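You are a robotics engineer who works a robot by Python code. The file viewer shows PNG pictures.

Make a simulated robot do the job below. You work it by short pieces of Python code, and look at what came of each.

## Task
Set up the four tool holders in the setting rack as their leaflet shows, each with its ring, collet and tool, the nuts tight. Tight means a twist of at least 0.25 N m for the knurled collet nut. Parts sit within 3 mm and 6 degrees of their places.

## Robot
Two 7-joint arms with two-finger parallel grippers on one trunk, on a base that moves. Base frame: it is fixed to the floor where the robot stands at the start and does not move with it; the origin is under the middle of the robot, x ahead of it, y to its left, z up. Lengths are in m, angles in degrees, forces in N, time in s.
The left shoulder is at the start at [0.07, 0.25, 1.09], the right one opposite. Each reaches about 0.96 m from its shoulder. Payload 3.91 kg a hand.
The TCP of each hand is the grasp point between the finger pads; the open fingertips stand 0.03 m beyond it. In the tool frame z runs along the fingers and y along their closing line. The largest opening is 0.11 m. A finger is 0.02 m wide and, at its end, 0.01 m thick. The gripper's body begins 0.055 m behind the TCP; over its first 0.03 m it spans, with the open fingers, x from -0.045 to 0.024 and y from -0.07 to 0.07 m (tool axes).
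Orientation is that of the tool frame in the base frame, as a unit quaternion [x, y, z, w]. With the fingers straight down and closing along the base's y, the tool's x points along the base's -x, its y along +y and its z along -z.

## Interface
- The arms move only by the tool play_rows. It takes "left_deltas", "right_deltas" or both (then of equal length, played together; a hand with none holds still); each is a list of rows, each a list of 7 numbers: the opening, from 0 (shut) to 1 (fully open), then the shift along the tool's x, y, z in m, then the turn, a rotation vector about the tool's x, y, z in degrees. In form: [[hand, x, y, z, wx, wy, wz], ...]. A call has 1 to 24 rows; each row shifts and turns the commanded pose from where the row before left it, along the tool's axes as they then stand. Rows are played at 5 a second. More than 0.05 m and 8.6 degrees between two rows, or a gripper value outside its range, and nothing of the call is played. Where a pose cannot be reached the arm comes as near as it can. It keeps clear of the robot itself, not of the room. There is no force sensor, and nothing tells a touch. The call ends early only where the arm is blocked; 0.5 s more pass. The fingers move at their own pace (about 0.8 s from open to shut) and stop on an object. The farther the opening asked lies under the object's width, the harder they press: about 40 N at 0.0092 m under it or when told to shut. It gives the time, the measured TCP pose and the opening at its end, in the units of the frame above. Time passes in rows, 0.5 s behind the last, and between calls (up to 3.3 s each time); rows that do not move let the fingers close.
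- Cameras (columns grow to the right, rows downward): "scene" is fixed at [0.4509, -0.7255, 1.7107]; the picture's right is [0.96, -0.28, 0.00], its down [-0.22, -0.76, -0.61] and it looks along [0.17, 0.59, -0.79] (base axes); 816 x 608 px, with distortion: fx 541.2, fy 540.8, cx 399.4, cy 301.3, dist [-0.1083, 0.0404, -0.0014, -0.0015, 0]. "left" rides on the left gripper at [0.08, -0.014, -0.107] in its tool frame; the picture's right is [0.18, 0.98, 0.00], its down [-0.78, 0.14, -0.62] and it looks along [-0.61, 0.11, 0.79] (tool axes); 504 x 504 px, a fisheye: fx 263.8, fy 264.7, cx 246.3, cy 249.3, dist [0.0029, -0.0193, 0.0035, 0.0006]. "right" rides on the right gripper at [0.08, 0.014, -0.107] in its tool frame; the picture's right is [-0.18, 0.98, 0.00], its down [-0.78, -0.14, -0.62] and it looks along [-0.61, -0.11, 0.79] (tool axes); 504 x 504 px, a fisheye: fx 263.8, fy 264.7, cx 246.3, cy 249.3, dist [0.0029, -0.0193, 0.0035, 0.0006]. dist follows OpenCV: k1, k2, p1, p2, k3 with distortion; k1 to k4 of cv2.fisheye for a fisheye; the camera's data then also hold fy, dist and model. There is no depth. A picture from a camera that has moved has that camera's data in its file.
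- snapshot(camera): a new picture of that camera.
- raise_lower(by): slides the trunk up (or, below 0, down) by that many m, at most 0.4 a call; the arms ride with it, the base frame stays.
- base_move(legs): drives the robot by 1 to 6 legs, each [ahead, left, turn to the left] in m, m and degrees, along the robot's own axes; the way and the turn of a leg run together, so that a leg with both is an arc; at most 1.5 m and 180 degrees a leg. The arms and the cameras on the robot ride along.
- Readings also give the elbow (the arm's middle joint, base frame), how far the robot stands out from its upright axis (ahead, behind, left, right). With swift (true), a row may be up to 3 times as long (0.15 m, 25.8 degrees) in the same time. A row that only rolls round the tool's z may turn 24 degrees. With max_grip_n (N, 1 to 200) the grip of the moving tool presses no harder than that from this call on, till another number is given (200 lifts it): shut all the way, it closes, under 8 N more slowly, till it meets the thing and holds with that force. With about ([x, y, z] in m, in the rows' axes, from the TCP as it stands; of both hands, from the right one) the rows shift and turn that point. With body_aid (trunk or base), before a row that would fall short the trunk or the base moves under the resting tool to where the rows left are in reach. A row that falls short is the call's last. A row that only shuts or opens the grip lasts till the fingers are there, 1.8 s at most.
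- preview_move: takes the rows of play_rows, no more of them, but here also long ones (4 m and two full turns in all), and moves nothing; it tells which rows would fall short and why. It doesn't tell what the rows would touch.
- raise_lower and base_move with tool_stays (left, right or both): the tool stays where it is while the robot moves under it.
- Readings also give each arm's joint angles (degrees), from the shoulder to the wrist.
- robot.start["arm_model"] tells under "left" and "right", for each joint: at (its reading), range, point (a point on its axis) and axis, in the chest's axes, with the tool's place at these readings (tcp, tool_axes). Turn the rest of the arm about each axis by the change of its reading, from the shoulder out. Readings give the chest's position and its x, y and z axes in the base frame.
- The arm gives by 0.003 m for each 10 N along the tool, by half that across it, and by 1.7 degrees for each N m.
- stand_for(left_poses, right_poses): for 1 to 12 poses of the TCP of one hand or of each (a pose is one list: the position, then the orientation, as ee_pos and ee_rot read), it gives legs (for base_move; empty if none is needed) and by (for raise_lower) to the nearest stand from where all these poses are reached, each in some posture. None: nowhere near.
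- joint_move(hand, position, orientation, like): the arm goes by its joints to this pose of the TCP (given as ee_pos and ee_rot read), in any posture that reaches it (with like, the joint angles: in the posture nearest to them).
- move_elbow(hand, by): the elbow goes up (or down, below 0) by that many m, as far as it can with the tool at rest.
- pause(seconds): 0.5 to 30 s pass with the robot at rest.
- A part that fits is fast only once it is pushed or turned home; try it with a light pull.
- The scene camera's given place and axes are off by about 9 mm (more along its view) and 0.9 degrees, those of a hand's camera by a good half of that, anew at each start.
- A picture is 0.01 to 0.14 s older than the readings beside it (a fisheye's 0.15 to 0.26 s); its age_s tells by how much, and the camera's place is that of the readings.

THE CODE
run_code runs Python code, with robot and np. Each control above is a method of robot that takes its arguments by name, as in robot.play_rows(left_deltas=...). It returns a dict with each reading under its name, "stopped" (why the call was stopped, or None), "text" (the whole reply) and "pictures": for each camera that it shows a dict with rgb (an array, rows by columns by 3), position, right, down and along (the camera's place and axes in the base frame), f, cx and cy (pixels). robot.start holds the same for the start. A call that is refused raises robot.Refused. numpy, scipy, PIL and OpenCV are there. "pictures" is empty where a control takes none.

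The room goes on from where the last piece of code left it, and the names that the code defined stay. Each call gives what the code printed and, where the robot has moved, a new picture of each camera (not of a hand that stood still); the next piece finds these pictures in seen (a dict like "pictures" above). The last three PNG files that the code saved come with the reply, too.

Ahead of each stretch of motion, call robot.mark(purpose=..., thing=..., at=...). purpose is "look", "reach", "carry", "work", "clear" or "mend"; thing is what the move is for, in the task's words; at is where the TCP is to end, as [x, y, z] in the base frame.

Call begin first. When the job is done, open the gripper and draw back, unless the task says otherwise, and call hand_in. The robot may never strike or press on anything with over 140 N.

Request:
begin()

```text
The code runs in /workdir/runs/start0.
time: 0.0
left_ee_pos: [0.5302, 0.271, 1.1543]
left_ee_rot: [0.0, 1.0, 0.0, -0.001]
left_gripper_width: 0.1101
left_joint angles: [108.6, 49.1, -75.3, 100.5, 108.7, -115.2, 57.3]
left_elbow: [0.3281, 0.5381, 1.1823]
right_ee_pos: [0.4024, -0.1322, 1.1235]
right_ee_rot: [0.001, 1.0, 0.0, -0.001]
right_gripper_width: 0.1098
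right_joint angles: [98.5, 34.9, -60.0, 121.0, -64.2, 115.1, -86.1]
right_elbow: [0.4035, -0.4653, 1.1496]
trunk travel left (down, up): [-0.525, 0.415]
robot x, y, heading: [0.0021, -0.001, -0.2]
stands out: [0.586, 0.29, 0.62, 0.546]
chest position: [0.0044, 0.0013, 1.0907]
chest axes: [[1.0, 0.0, -0.0037], [0.0, 1.0, -0.0005], [0.0037, 0.0005, 1.0]]
at 0 s; pictures: scene, right, left
```

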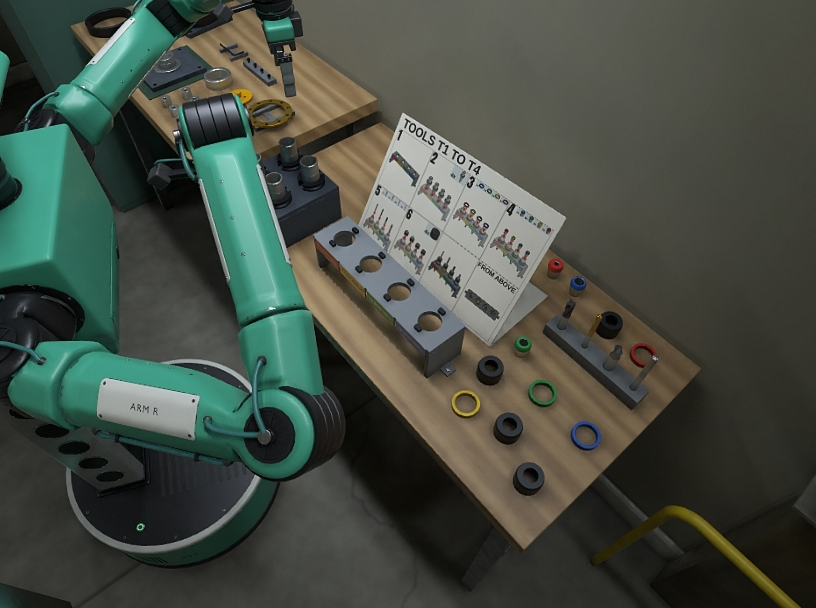

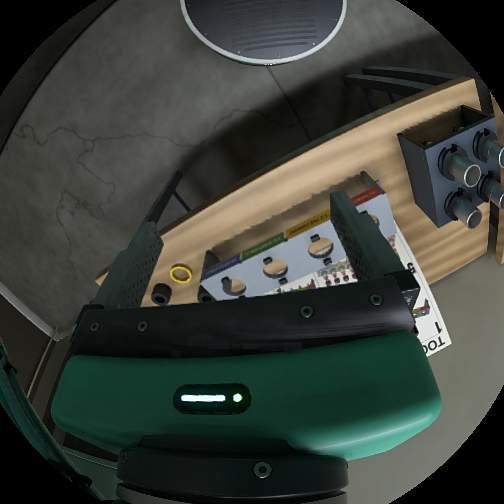

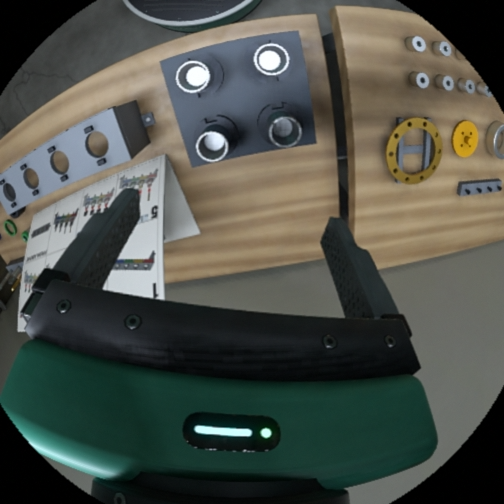

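```python
import cv2, json
from PIL import Image
st=robot.start
print(st.keys())
for k,v in st['pictures'].items():
    print(k,{a:(b if a!='rgb' else b.shape) for a,b in v.items()})
print(st['arm_model'])
def crop(img,x0,y0,x1,y1,s,name):
    im=cv2.resize(img[y0:y1,x0:x1],None,fx=s,fy=s,interpolation=cv2.INTER_CUBIC)
    Image.fromarray(im).save(name)
    return im
sc=st['pictures']['scene']['rgb']
crop(sc,350,100,580,350,5,'a.png')
crop(sc,430,240,720,520,4,'b.png')
crop(sc,240,120,480,390,4,'c.png')
```

```text
dict_keys(['stopped', 'text', 'time', 'left_ee_pos', 'left_ee_rot', 'left_gripper_width', 'left_joint angles', 'left_elbow', 'right_ee_pos', 'right_ee_rot', 'right_gripper_width', 'right_joint angles', 'right_elbow', 'trunk travel left (down, up)', 'robot x, y, heading', 'stands out', 'chest position', 'chest axes', 'pictures', 'arm_model'])
scene {'position': array([ 0.4509, -0.7255,  1.7107]), 'right': array([ 0.9604, -0.2786,  0.    ]), 'down': array([-0.2203, -0.7594, -0.6122]), 'along': array([ 0.1706,  0.588 , -0.7907]), 'f': 541.2, 'cx': 399.4, 'cy': 301.3, 'fy': 540.8, 'dist': array([-0.1083,  0.0404, -0.0014, -0.0015,  0.    ]), 'model': 'radial', 'age_s': 0.054, 'rgb': (608, 816, 3)}
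right {'position': array([ 0.3231, -0.118 ,  1.231 ]), 'right': array([ 0.1783,  0.984 , -0.    ]), 'down': array([ 0.7767, -0.1407,  0.614 ]), 'along': array([ 0.6041, -0.1095, -0.7894]), 'f': 263.8, 'cx': 246.3, 'cy': 249.3, 'fy': 264.7, 'dist': array([ 0.0029, -0.0193,  0.0035,  0.0006]), 'model': 'fisheye', 'age_s': 0.236, 'rgb': (504, 504, 3)}
left {'position': array([0.45  , 0.2573, 1.262 ]), 'right': array([-0.1777,  0.984 , -0.0012]), 'down': array([0.7767, 0.141 , 0.6139]), 'along': array([ 0.6043,  0.1083, -0.7894]), 'f': 263.8, 'cx': 246.3, 'cy': 249.3, 'fy': 264.7, 'dist': array([ 0.0029, -0.0193,  0.0035,  0.0006]), 'model': 'fisheye', 'age_s': 0.167, 'rgb': (504, 504, 3)}
{'left': {'at': [108.62, 49.1, -75.3, 100.55, 108.74, -115.22, 57.27], 'range': [[-66.0, 170.0], [-23.0, 147.0], [-147.0, 147.0], [2.0, 144.0], [-164.0, 164.0], [-115.0, 115.0], [-172.0, 172.0]], 'point': [[0.0659, 0.1739, 0.0007], [0.0659, 0.2495, 0.0007], [0.1403, 0.3402, 0.0261], [0.326, 0.5391, 0.0949], [0.398, 0.4615, 0.1516], [0.5204, 0.27, 0.2596], [0.5207, 0.27, 0.2046]], 'axis': [[0.0, -1.0, -0.0005], [-0.3228, -0.0004, 0.9465], [-0.6197, -0.7557, -0.2117], [0.4938, -0.1658, -0.8536], [-0.4863, 0.7612, -0.4291], [-0.8413, -0.5405, -0.0054], [-0.0063, -0.0001, 1.0]], 'slides': [False, False, False, False, False, False, False], 'tcp': [0.5216, 0.27, 0.0696], 'tool_axes': [[-1.0, 0.0003, -0.0063], [0.0003, 1.0, 0.0001], [0.0063, 0.0001, -1.0]]}, 'right': {'at': [98.52, 34.9, -59.98, 121.04, -64.16, 115.1, -86.15], 'range': [[-66.0, 170.0], [-23.0, 147.0], [-147.0, 147.0], [2.0, 144.0], [-164.0, 164.0], [-115.0, 115.0], [-172.0, 172.0]], 'point': [[0.0659, -0.1749, 0.0005], [0.0659, -0.2505, 0.0005], [0.1632, -0.3192, 0.0154], [0.3985, -0.4652, 0.0616], [0.4091, -0.3607, 0.1198], [0.3931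, -0.1335, 0.2266], [0.3935, -0.1334, 0.1716]], 'axis': [[0.0, -1.0, -0.0005], [0.1518, 0.0005, -0.9884], [0.8106, -0.5722, 0.1242], [-0.4144, -0.4107, 0.8122], [-0.0635, 0.9033, 0.4243], [-0.9977, -0.0672, -0.0064], [0.0063, 0.0005, -1.0]], 'slides': [False, False, False, False, False, False, False], 'tcp': [0.3943, -0.1334, 0.0366], 'tool_axes': [[-1.0, 0.0, -0.0063], [0.0, 1.0, 0.0005], [0.0063, 0.0005, -1.0]]}}
at 0 s; pictures: a.png, b.png, c.png
```

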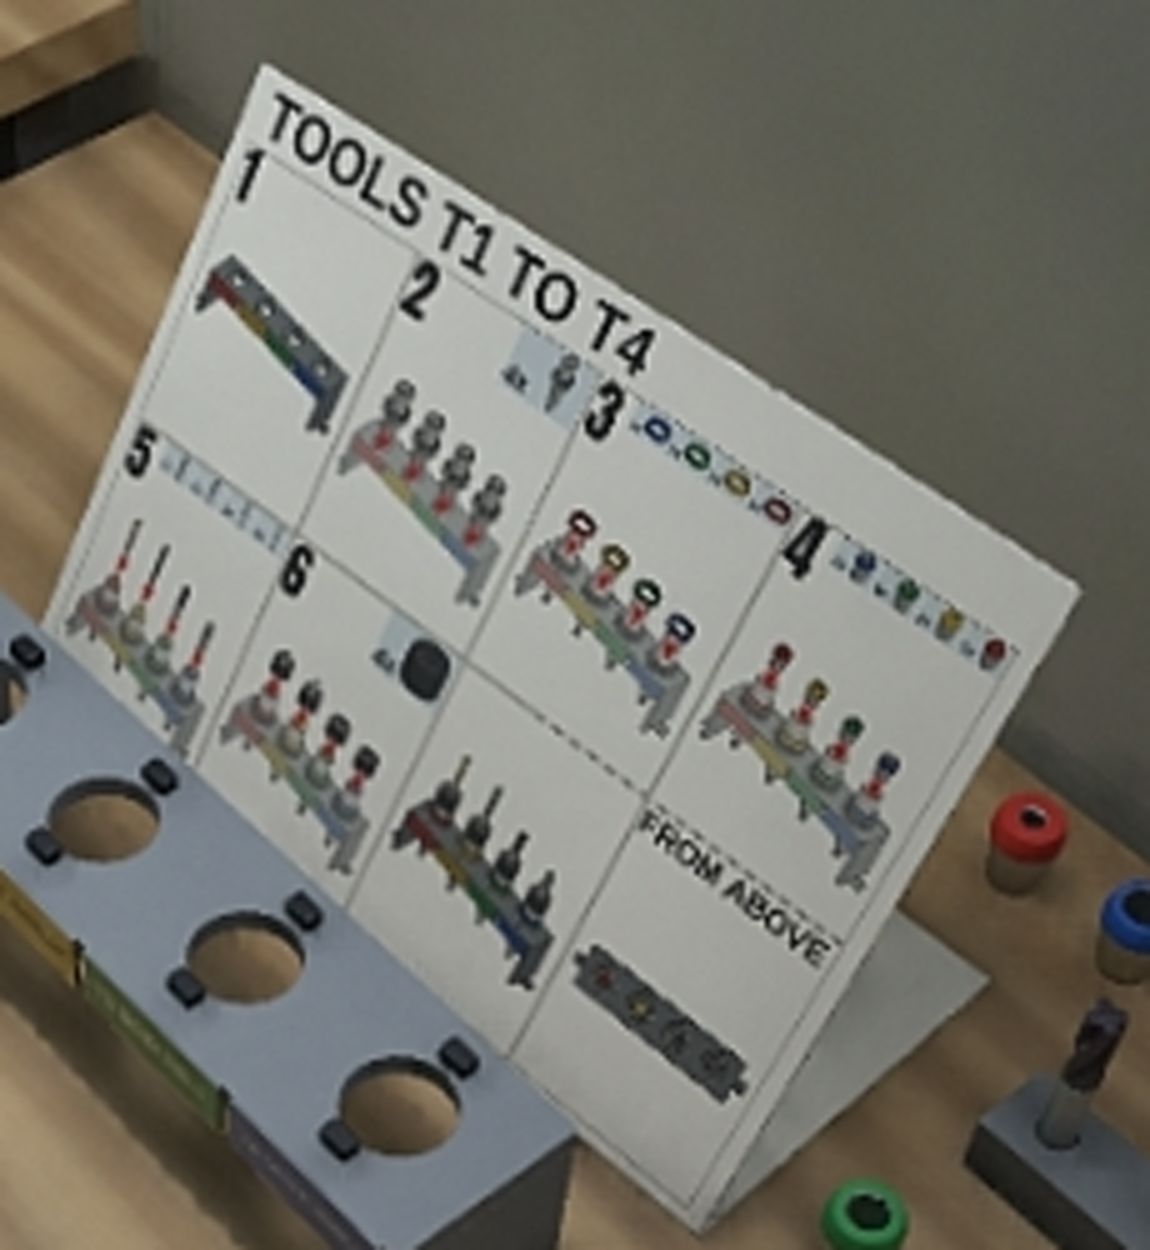

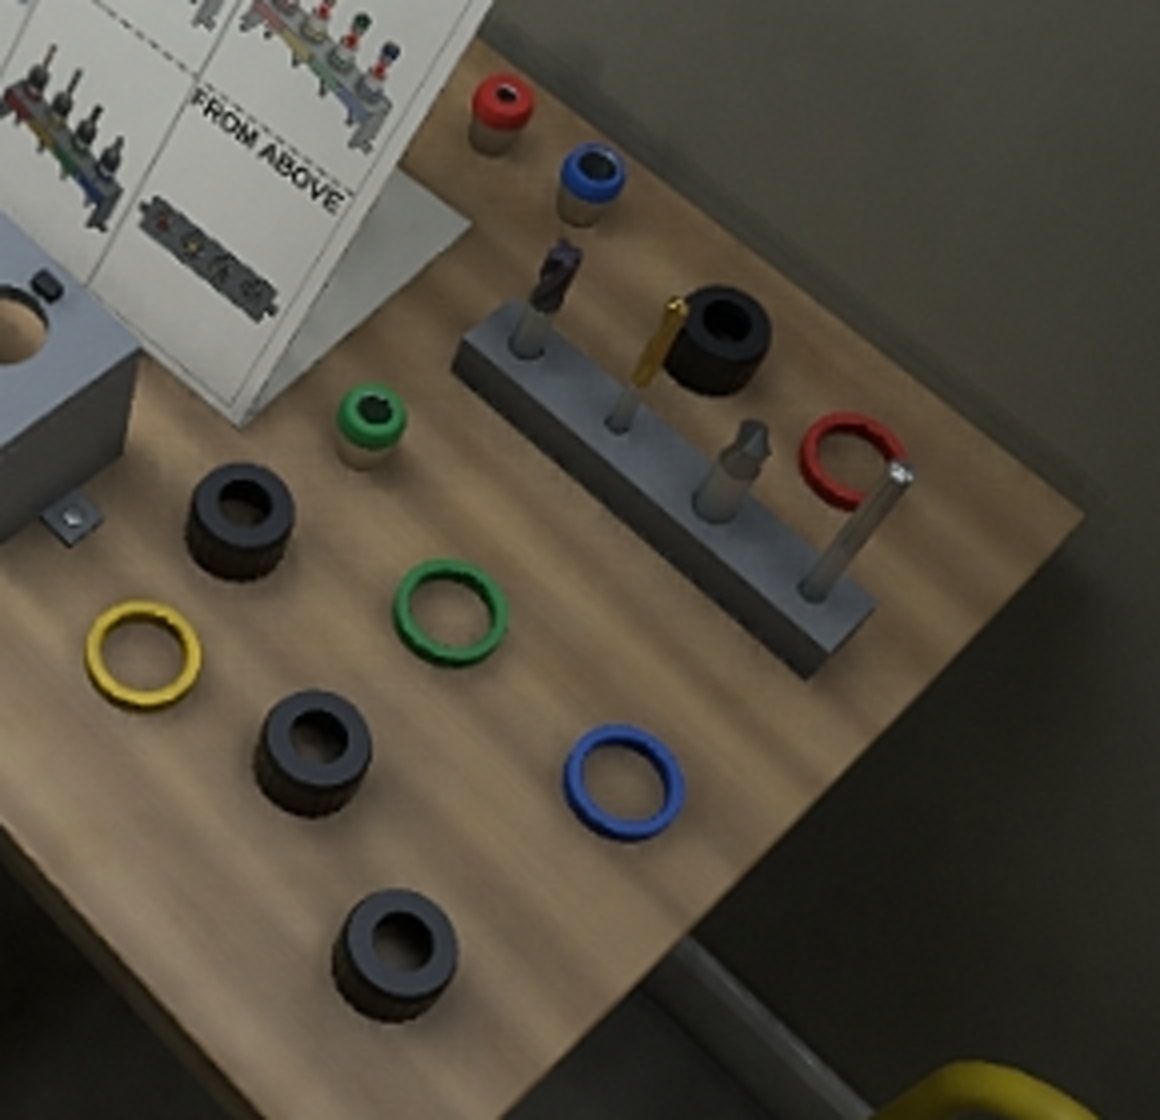

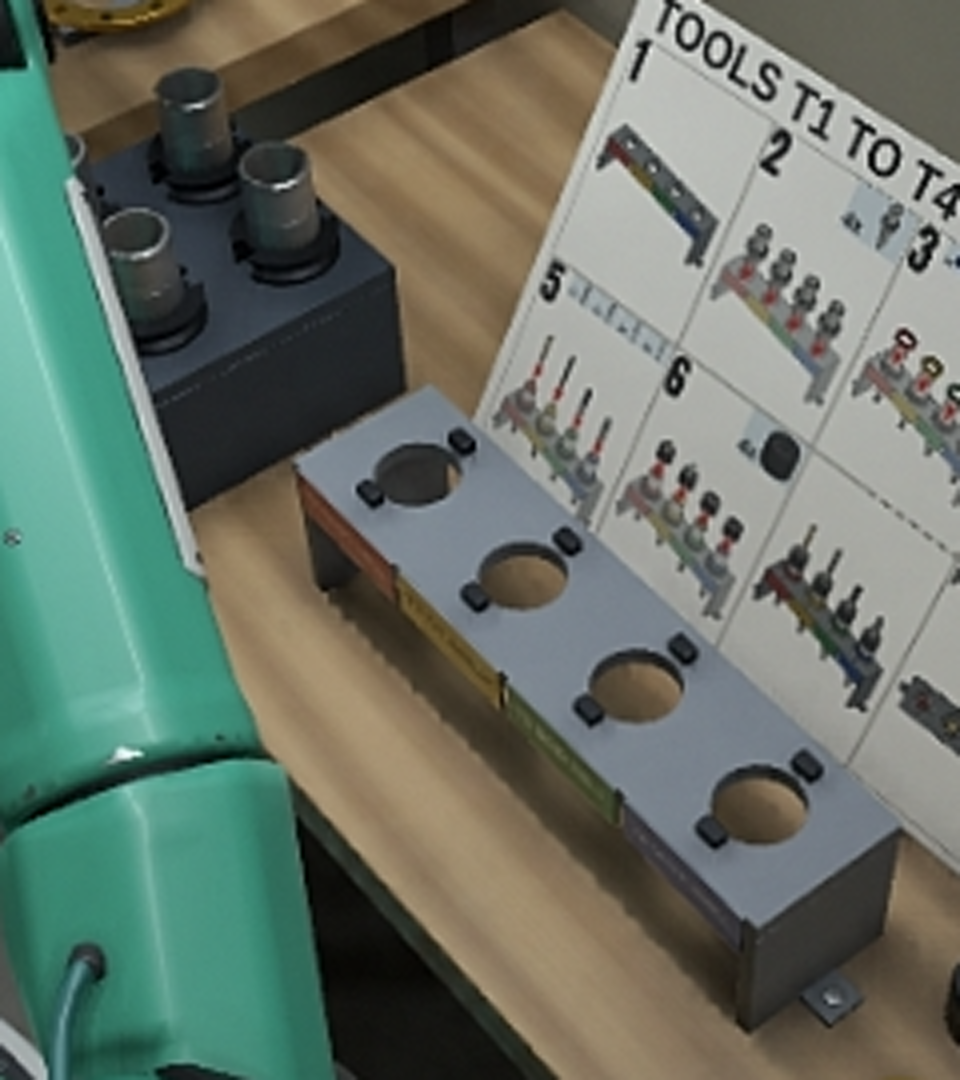

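```python
from scipy.spatial.transform import Rotation as Rot
from scipy.optimize import least_squares
np.set_printoptions(precision=4,suppress=True,linewidth=160)
def camK(c): return np.array([[c['f'],0,c['cx']],[0,c['fy'],c['cy']],[0,0,1.]])
def camR(c):
    M=np.array([c['right'],c['down'],c['along']]).T
    U,S,Vt=np.linalg.svd(M); return U@Vt
def proj(c,P):
    P=np.atleast_2d(np.array(P,float))
    Q=(P-c['position'])@camR(c)
    d=c['dist']
    if c['model']=='fisheye':
        r=np.hypot(Q[:,0],Q[:,1]); th=np.arctan2(r,Q[:,2])
        td=th*(1+d[0]*th**2+d[1]*th**4+d[2]*th**6+d[3]*th**8)
        s=td/np.maximum(r,1e-12)
        x=Q[:,0]*s;y=Q[:,1]*s
    else:
        x0=Q[:,0]/Q[:,2];y0=Q[:,1]/Q[:,2];r2=x0*x0+y0*y0
        k=1+d[0]*r2+d[1]*r2*r2+d[4]*r2**3
        x=x0*k+2*d[2]*x0*y0+d[3]*(r2+2*x0*x0); y=y0*k+d[2]*(r2+2*y0*y0)+2*d[3]*x0*y0
    return np.stack([c['f']*x+c['cx'],c['fy']*y+c['cy']],1)
def ray(c,uv):
    uv=np.atleast_2d(np.array(uv,float)); d=c['dist']
    x=(uv[:,0]-c['cx'])/c['f']; y=(uv[:,1]-c['cy'])/c['fy']
    if c['model']=='fisheye':
        td=np.hypot(x,y); th=td.copy()
        for i in range(20):
            f=th*(1+d[0]*th**2+d[1]*th**4+d[2]*th**6+d[3]*th**8)-td
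            df=1+3*d[0]*th**2+5*d[1]*th**4+7*d[2]*th**6+9*d[3]*th**8
            th-=f/df
        s=np.sin(th)/np.maximum(td,1e-12)
        Q=np.stack([x*s,y*s,np.cos(th)],1)
    else:
        x0=x.copy();y0=y.copy()
        for i in range(30):
            r2=x0*x0+y0*y0;k=1+d[0]*r2+d[1]*r2*r2+d[4]*r2**3
            x0,y0=(x-(2*d[2]*x0*y0+d[3]*(r2+2*x0*x0)))/k,(y-(d[2]*(r2+2*y0*y0)+2*d[3]*x0*y0))/k
        Q=np.stack([x0,y0,np.ones_like(x0)],1);Q/=np.linalg.norm(Q,axis=1)[:,None]
    return Q@camR(c).T
def onz(c,uv,z):
    D=ray(c,uv); t=(z-c['position'][2])/D[:,2]
    return c['position']+D*t[:,None]
def tri(obs):
    A=np.zeros((3,3));b=np.zeros(3)
    for c,uv in obs:
        d=ray(c,uv)[0];M=np.eye(3)-np.outer(d,d);A+=M;b+=M@c['position']
    P=np.linalg.solve(A,b)
    return P,[proj(c,P)[0]-np.array(uv) for c,uv in obs]
def zoom(c,x0,y0,x1,y1,s,name,pts=None,gamma=1.0,grid=10):
    img=c['rgb'] if isinstance(c,dict) else c
    im=img[y0:y1,x0:x1]
    if gamma!=1: im=(255*(im/255.)**gamma).astype(np.uint8)
    im=cv2.resize(im,None,fx=s,fy=s,interpolation=cv2.INTER_CUBIC).copy()
    if grid:
        for x in range((x0+grid-1)//grid*grid,x1,grid):
            X=int((x-x0+.5)*s);cv2.line(im,(X,0),(X,8),(255,255,0),1)
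            if x%(2*grid)==0: cv2.putText(im,str(x),(X-12,20),0,0.4,(255,255,0),1)
        for y in range((y0+grid-1)//grid*grid,y1,grid):
            Y=int((y-y0+.5)*s);cv2.line(im,(0,Y),(8,Y),(255,255,0),1)
            if y%(2*grid)==0: cv2.putText(im,str(y),(10,Y+4),0,0.4,(255,255,0),1)
    if pts is not None:
        for p in np.atleast_2d(pts):
            cv2.circle(im,(int(round((p[0]-x0+.5)*s-.5)),int(round((p[1]-y0+.5)*s-.5))),1,(255,0,255),-1)
    if name: Image.fromarray(im).save(name)
    return im
S0=st['pictures']['scene'];L0=st['pictures']['left'];R0=st['pictures']['right']
zoom(L0,140,10,340,190,6,'a.png',gamma=0.7)
zoom(L0,0,90,210,340,5,'b.png',gamma=0.8)
zoom(R0,140,160,420,320,5,'c.png',gamma=0.8)
```

```text
at 0 s; pictures: a.png, b.png, c.png
```

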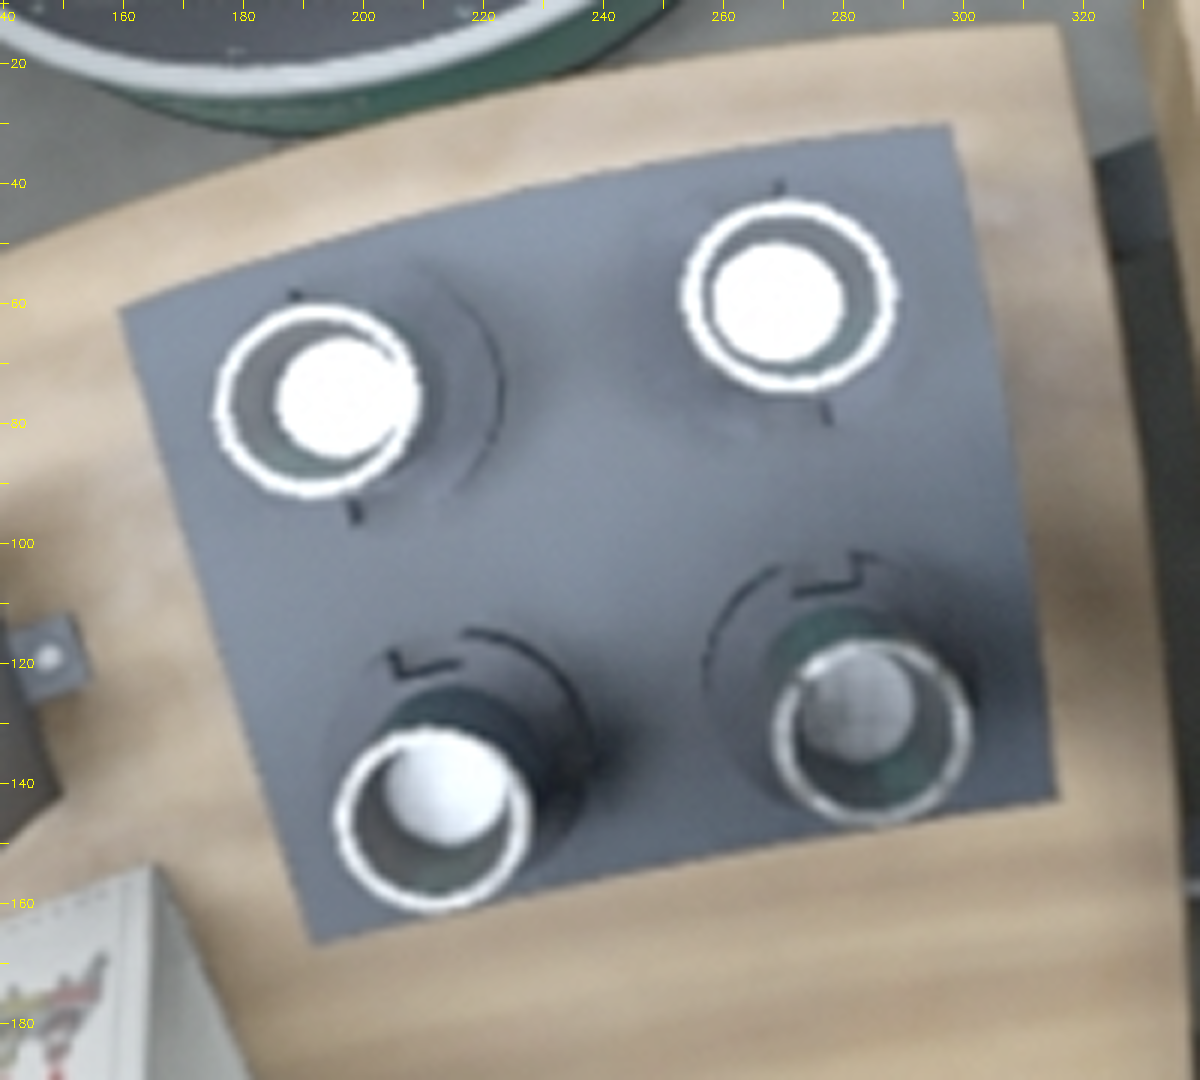

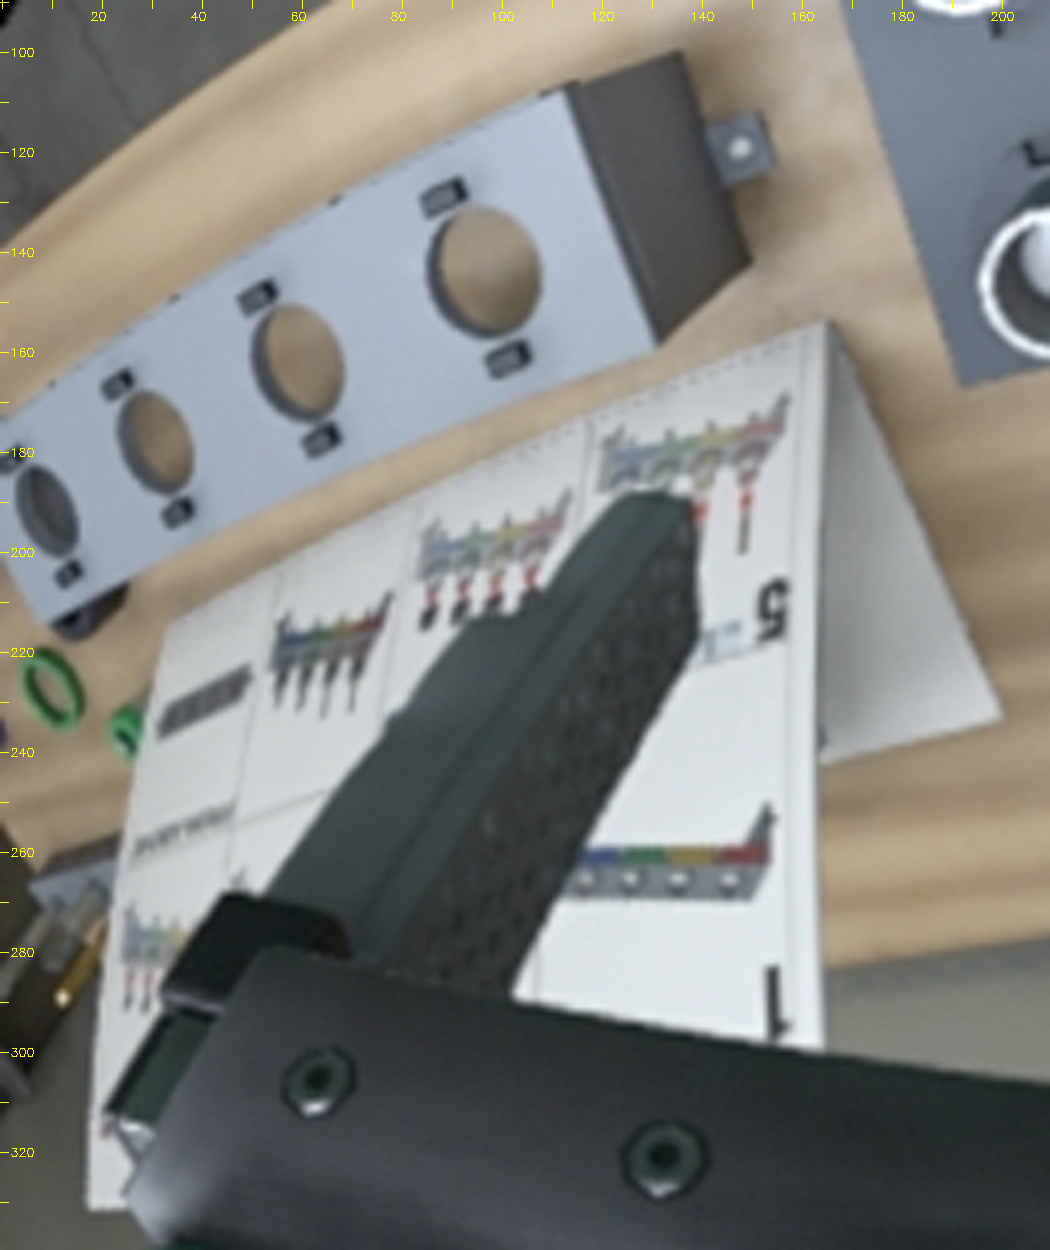

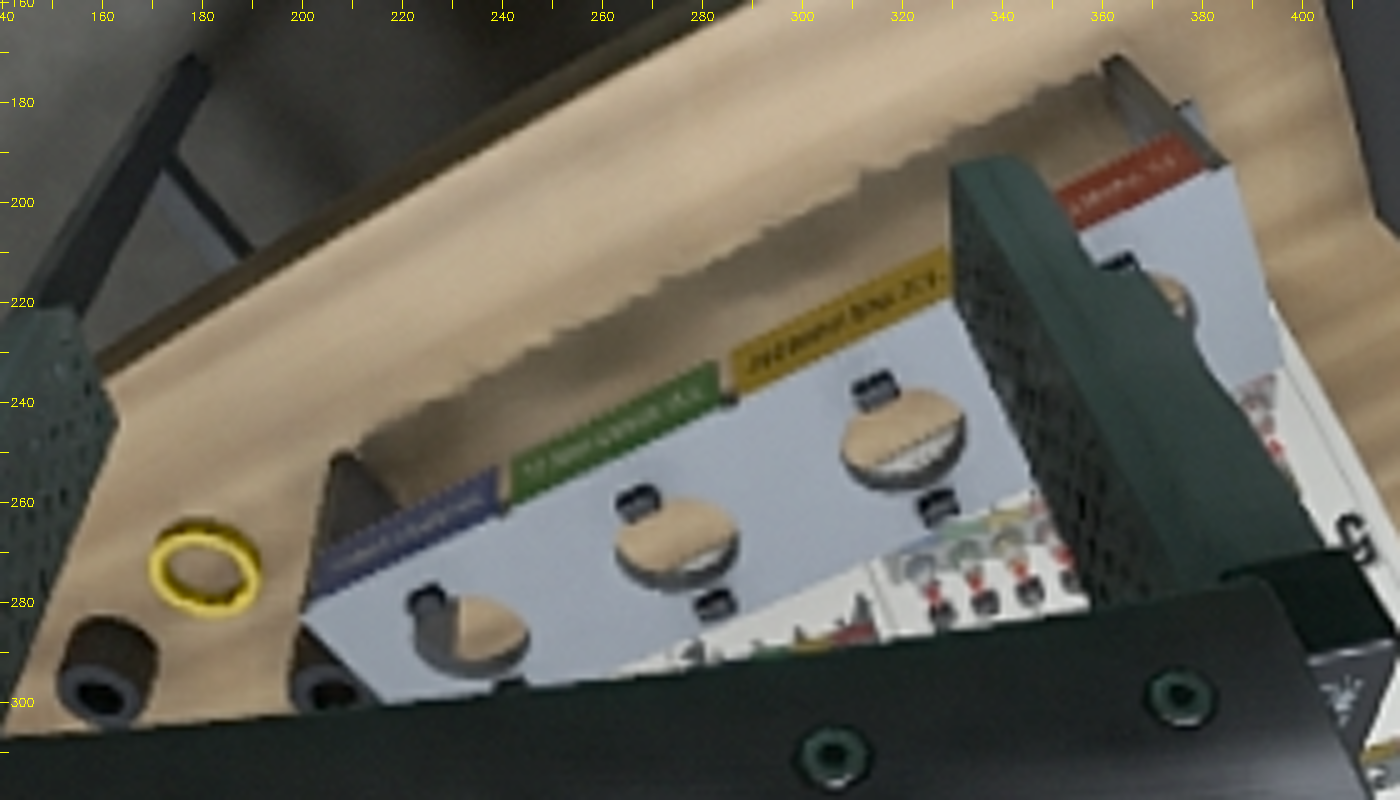

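```python
zoom(S0,300,205,480,390,6,'a.png',gamma=0.8)
zoom(S0,250,125,360,255,9,'b.png',gamma=0.6)
zoom(R0,380,90,504,250,7,'c.png',gamma=0.7)
```

```text
at 0 s; pictures: a.png, b.png, c.png
```

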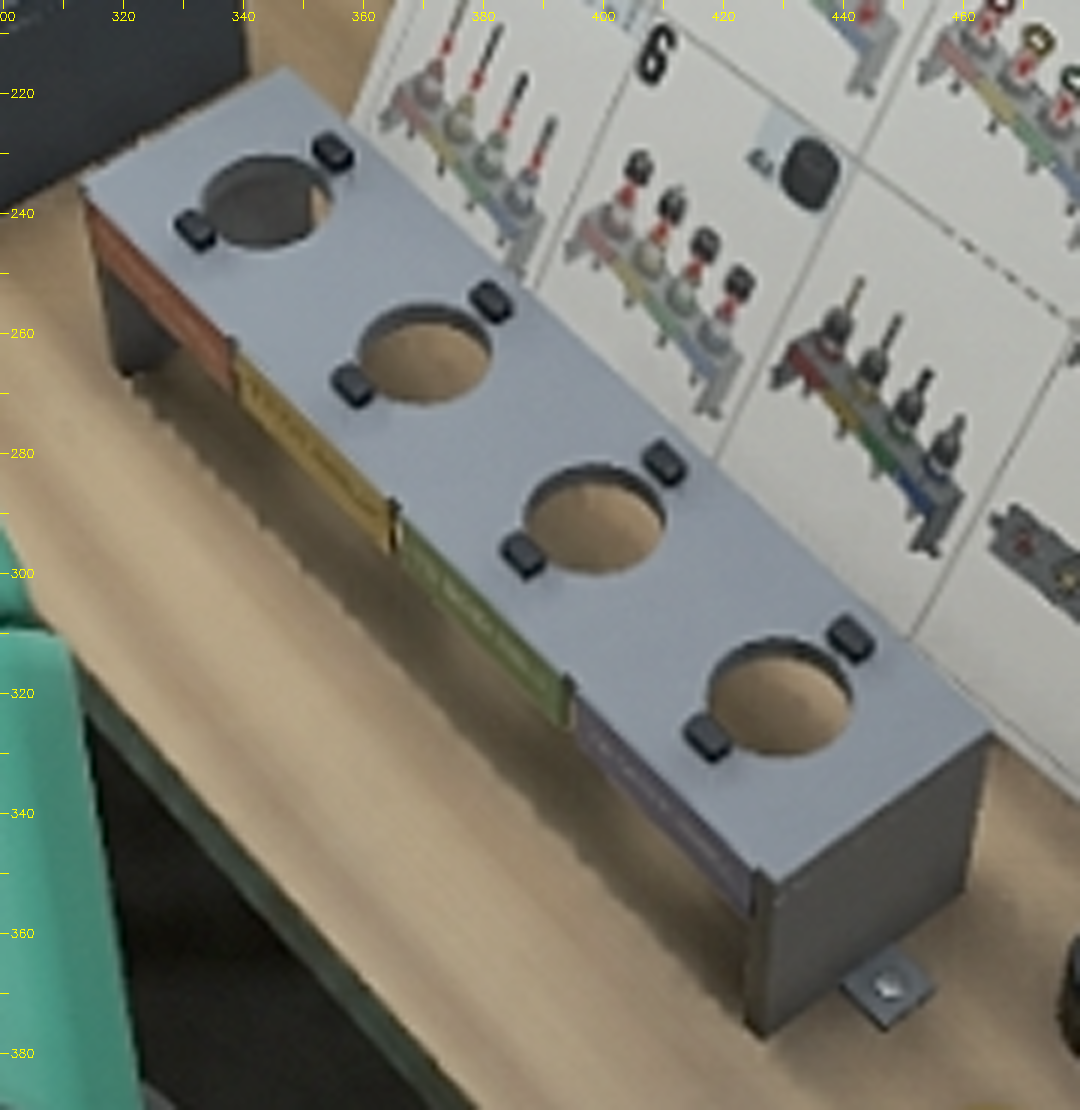

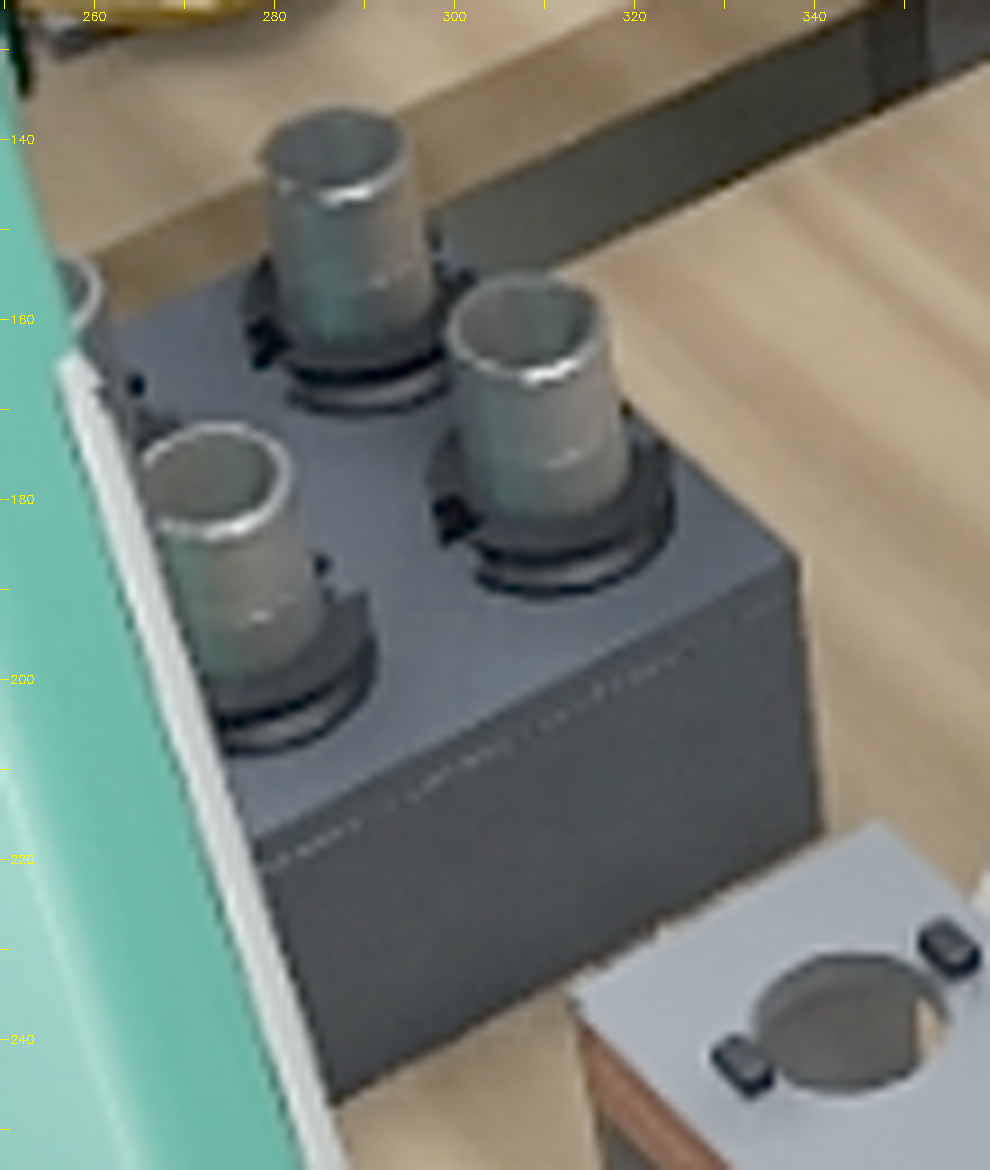

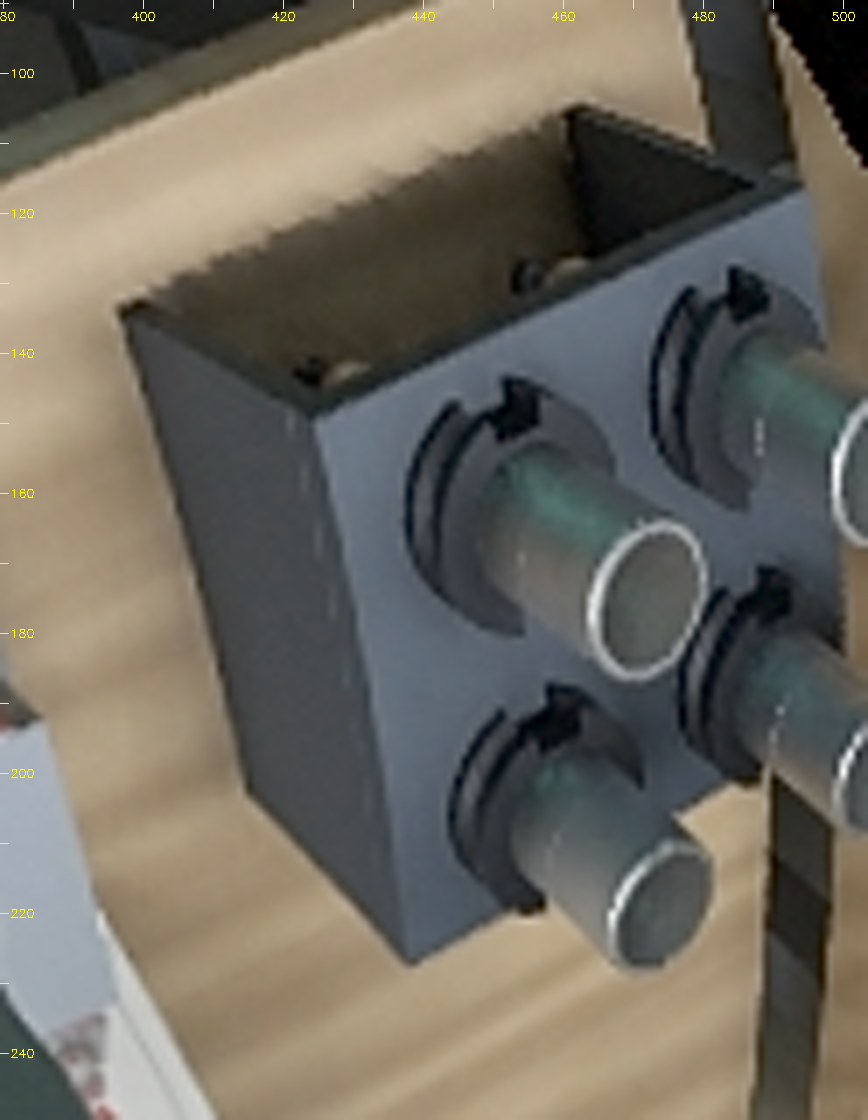

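```python
pts={
'hole1':[(S0,(343.8,238.2)),(L0,(96.3,143.8))],
'hole2':[(S0,(370.3,263.3)),(L0,(59.0,162.0)),(R0,(320.0,247.5))],
'hole3':[(S0,(398.5,291.0)),(L0,(30.6,178.0)),(R0,(274.8,268.4))],
'hole4':[(S0,(429.4,320.6)),(L0,(8.8,191.6)),(R0,(233.8,287.0))],
'hA':[(S0,(273.0,177.7)),(L0,(192.0,76.3)),(R0,(472.0,175.3))],
'hB':[(S0,(307.9,160.7)),(L0,(211.7,145.9)),(R0,(474.0,218.8))],
'hC':[(S0,(286.8,141.4)),(L0,(284.8,131.4))],
'boxc':[(S0,(338,186.2)),(L0,(191.5,166.8)),(R0,(438.3,227.5))],
'boxc2':[(L0,(159,61)),(R0,(424.6,149))],
'boxc3':[(L0,(298,30)),(R0,(494.3,116))],
'rackc':[(S0,(346.8,215.5)),(L0,(131.5,158.5)),(R0,(396.5,234))],
'rackc2':[(S0,(313,235)),(L0,(112.5,107.5)),(R0,(385.5,192.5))],
'bolt':[(L0,(147.5,119)),(R0,(376,182))],
'yring':[(S0,(465.5,403.3)),(R0,(180.5,273.6))],
'nut2':[(S0,(508.5,424)),(R0,(159,298.5))],
'gring':[(S0,(542.3,392)),(L0,(10,227.3))],
'leafTL':[(S0,(402.5,112.8)),(R0,(451,343))],
'leafBR':[(S0,(490,345.5)),(L0,(33,215))],
'leafTR':[(S0,(566,217)),(L0,(17.5,331))],
'tabFR':[(S0,(524,549)),(R0,(95,280))],
}
for k,o in pts.items():
    P,r=tri(o);print(k,P,np.round(r,1).tolist())
```

```text
hole1 [0.5608 0.055  0.9158] [[0.9, -0.5], [-0.0, -1.4]]
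hole2 [ 0.595  -0.0342  0.9076] [[1.6, 5.0], [-2.6, -1.8], [7.8, 2.3]]
hole3 [ 0.6279 -0.1137  0.9062] [[0.7, 4.5], [-1.9, -1.7], [6.3, 2.8]]
hole4 [ 0.6615 -0.1933  0.9049] [[-0.4, 4.2], [-1.1, -1.3], [4.8, 3.2]]
hA [0.4545 0.1976 0.9684] [[5.9, 6.3], [-2.3, -4.5], [10.3, 0.6]]
hB [0.5327 0.2297 0.9702] [[4.7, 6.5], [-2.5, -3.0], [9.7, 1.5]]
hC [0.4955 0.3048 0.9955] [[1.7, -0.8], [0.4, -4.0]]
boxc [0.5849 0.1994 0.9128] [[3.3, 5.7], [-2.7, -1.9], [8.4, 1.2]]
boxc2 [0.4429 0.1359 0.8889] [[-0.3, 0.6], [0.2, -0.5]]
boxc3 [0.3734 0.3096 0.8874] [[-1.4, 1.9], [0.8, -1.5]]
rackc [0.5834 0.1056 0.9111] [[3.4, 5.2], [-3.8, -1.1], [9.0, -0.1]]
rackc2 [0.5053 0.0732 0.908 ] [[3.8, 4.7], [-3.2, -2.8], [8.9, 0.4]]
bolt [0.5455 0.0953 0.7934] [[0.9, -1.8], [-0.4, 1.8]]
yring [ 0.6875 -0.3272  0.8182] [[-2.3, 3.1], [2.0, 2.6]]
nut2 [ 0.739  -0.397   0.8394] [[-2.8, 3.8], [2.2, 2.8]]
gring [ 0.8358 -0.3435  0.8182] [[-1.6, 1.3], [0.1, 1.3]]
leafTL [0.7278 0.1914 1.0729] [[2.0, 8.5], [7.0, 4.3]]
leafBR [ 0.7802 -0.2202  0.8207] [[-1.2, 0.9], [0.1, 1.2]]
leafTR [ 0.9116 -0.1565  1.0675] [[-2.1, 3.2], [0.5, 3.0]]
tabFR [ 0.6942 -0.5901  0.7949] [[-3.0, 3.1], [1.6, 2.1]]
at 0 s; pictures: none, as the robot has not moved
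```

```python
def adj(c,d):
    # d: 3 shift (camera axes, m), 3 turn (camera axes, rad)
    R=camR(c);R2=R@Rot.from_rotvec(d[3:]).as_matrix()
    e=dict(c);e['position']=c['position']+R@d[:3];e['right'],e['down'],e['along']=R2.T
    return e
names=list(pts.keys())
cams0=[S0,L0,R0]
def idx(c): return [i for i,k in enumerate(cams0) if k is c][0]
P0=np.array([tri(pts[k])[0] for k in names])
def res(x):
    cs=[adj(c,x[6*i:6*i+6]) for i,c in enumerate(cams0)]
    P=x[18:].reshape(-1,3);r=[]
    for k,p in zip(names,P):
        for c,uv in pts[k]:
            r+=list((proj(cs[idx(c)],p)[0]-uv)/0.5)
    r+=list(x[0:3]/0.006)+list(x[3:6]/0.009)
    for i in (1,2): r+=list(x[6*i:6*i+3]/0.003)+list(x[6*i+3:6*i+6]/0.005)
    z=dict(zip(names,P[:,2]))
    for grp in (['hole1','hole2','hole3','hole4','rackc','rackc2'],['hA','hB','hC'],['boxc','boxc2','boxc3'],['yring','gring'],['leafTL','leafTR']):
        m=np.mean([z[k] for k in grp]); r+=[(z[k]-m)/0.0005 for k in grp]
    return np.array(r)
sol=least_squares(res,np.r_[np.zeros(18),P0.ravel()],loss='soft_l1')
x=sol.x
for i in range(3): print(x[6*i:6*i+3]*1000,np.degrees(x[6*i+3:6*i+6]))
cs=[adj(c,x[6*i:6*i+6]) for i,c in enumerate(cams0)]
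for k,p in zip(names,x[18:].reshape(-1,3)):
    print(k,p,[np.round(proj(cs[idx(c)],p)[0]-uv,1).tolist() for c,uv in pts[k]])
Sa,La,Ra=cs
zoom(S0,520,245,680,420,6,'a.png',gamma=0.7)
zoom(S0,440,330,620,510,6,'b.png',gamma=0.7)
```

```text
[0.6419 6.5763 2.535 ] [-1.0293  0.82    0.593 ]
[ 0.4406 -0.7369  2.0608] [-0.0959  0.1755  0.1079]
[-0.0414  1.6965 -4.8514] [ 0.022   0.0025 -0.4213]
hole1 [0.5725 0.0417 0.8867] [[0.0, 0.0], [0.0, -0.0]]
hole2 [ 0.6065 -0.041   0.8867] [[-0.1, 0.3], [0.1, -0.1], [0.2, 0.2]]
hole3 [ 0.6401 -0.1234  0.8867] [[0.0, 0.0], [0.1, -0.3], [0.0, 0.2]]
hole4 [ 0.6741 -0.2056  0.8867] [[-0.1, -0.1], [0.3, -0.1], [-0.2, 0.2]]
hA [0.4609 0.199  0.9483] [[0.2, 0.2], [-0.0, 0.0], [0.2, -0.1]]
hB [0.5426 0.233  0.9482] [[0.1, 0.1], [-0.0, -0.0], [0.2, 0.1]]
hC [0.5092 0.3153 0.9483] [[-0.2, 0.1], [-0.0, 0.1]]
boxc [0.5975 0.2021 0.8875] [[-0.1, -0.2], [0.1, 0.1], [-0.4, -0.2]]
boxc2 [0.4427 0.1386 0.8874] [[0.1, -0.3], [-0.2, 0.4]]
boxc3 [0.3717 0.3123 0.8873] [[-0.2, 0.2], [0.6, -0.2]]
rackc [0.5946 0.1046 0.8867] [[0.2, 0.1], [-0.2, 0.3], [0.2, -2.4]]
rackc2 [0.5136 0.0709 0.8866] [[0.1, -0.4], [-0.2, 0.0], [-0.0, -0.2]]
bolt [0.5479 0.0975 0.7935] [[0.2, -0.8], [-0.2, 3.6]]
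yring [ 0.7027 -0.343   0.7954] [[0.1, -0.1], [-0.1, -0.1]]
nut2 [ 0.7535 -0.4145  0.8211] [[-0.0, 0.0], [0.0, 0.0]]
gring [ 0.8495 -0.3651  0.7954] [[-0.1, 0.1], [0.0, 0.3]]
leafTL [0.7474 0.1992 1.0516] [[-0.0, -0.3], [-0.4, -0.3]]
leafBR [ 0.7943 -0.24    0.7959] [[-0.1, 0.1], [0.0, 0.2]]
leafTR [ 0.9275 -0.1744  1.0515] [[-0.0, -0.1], [-0.1, 0.0]]
tabFR [ 0.7037 -0.6115  0.7817] [[-0.0, 0.0], [0.0, 0.0]]
at 0 s; pictures: a.png, b.png
```

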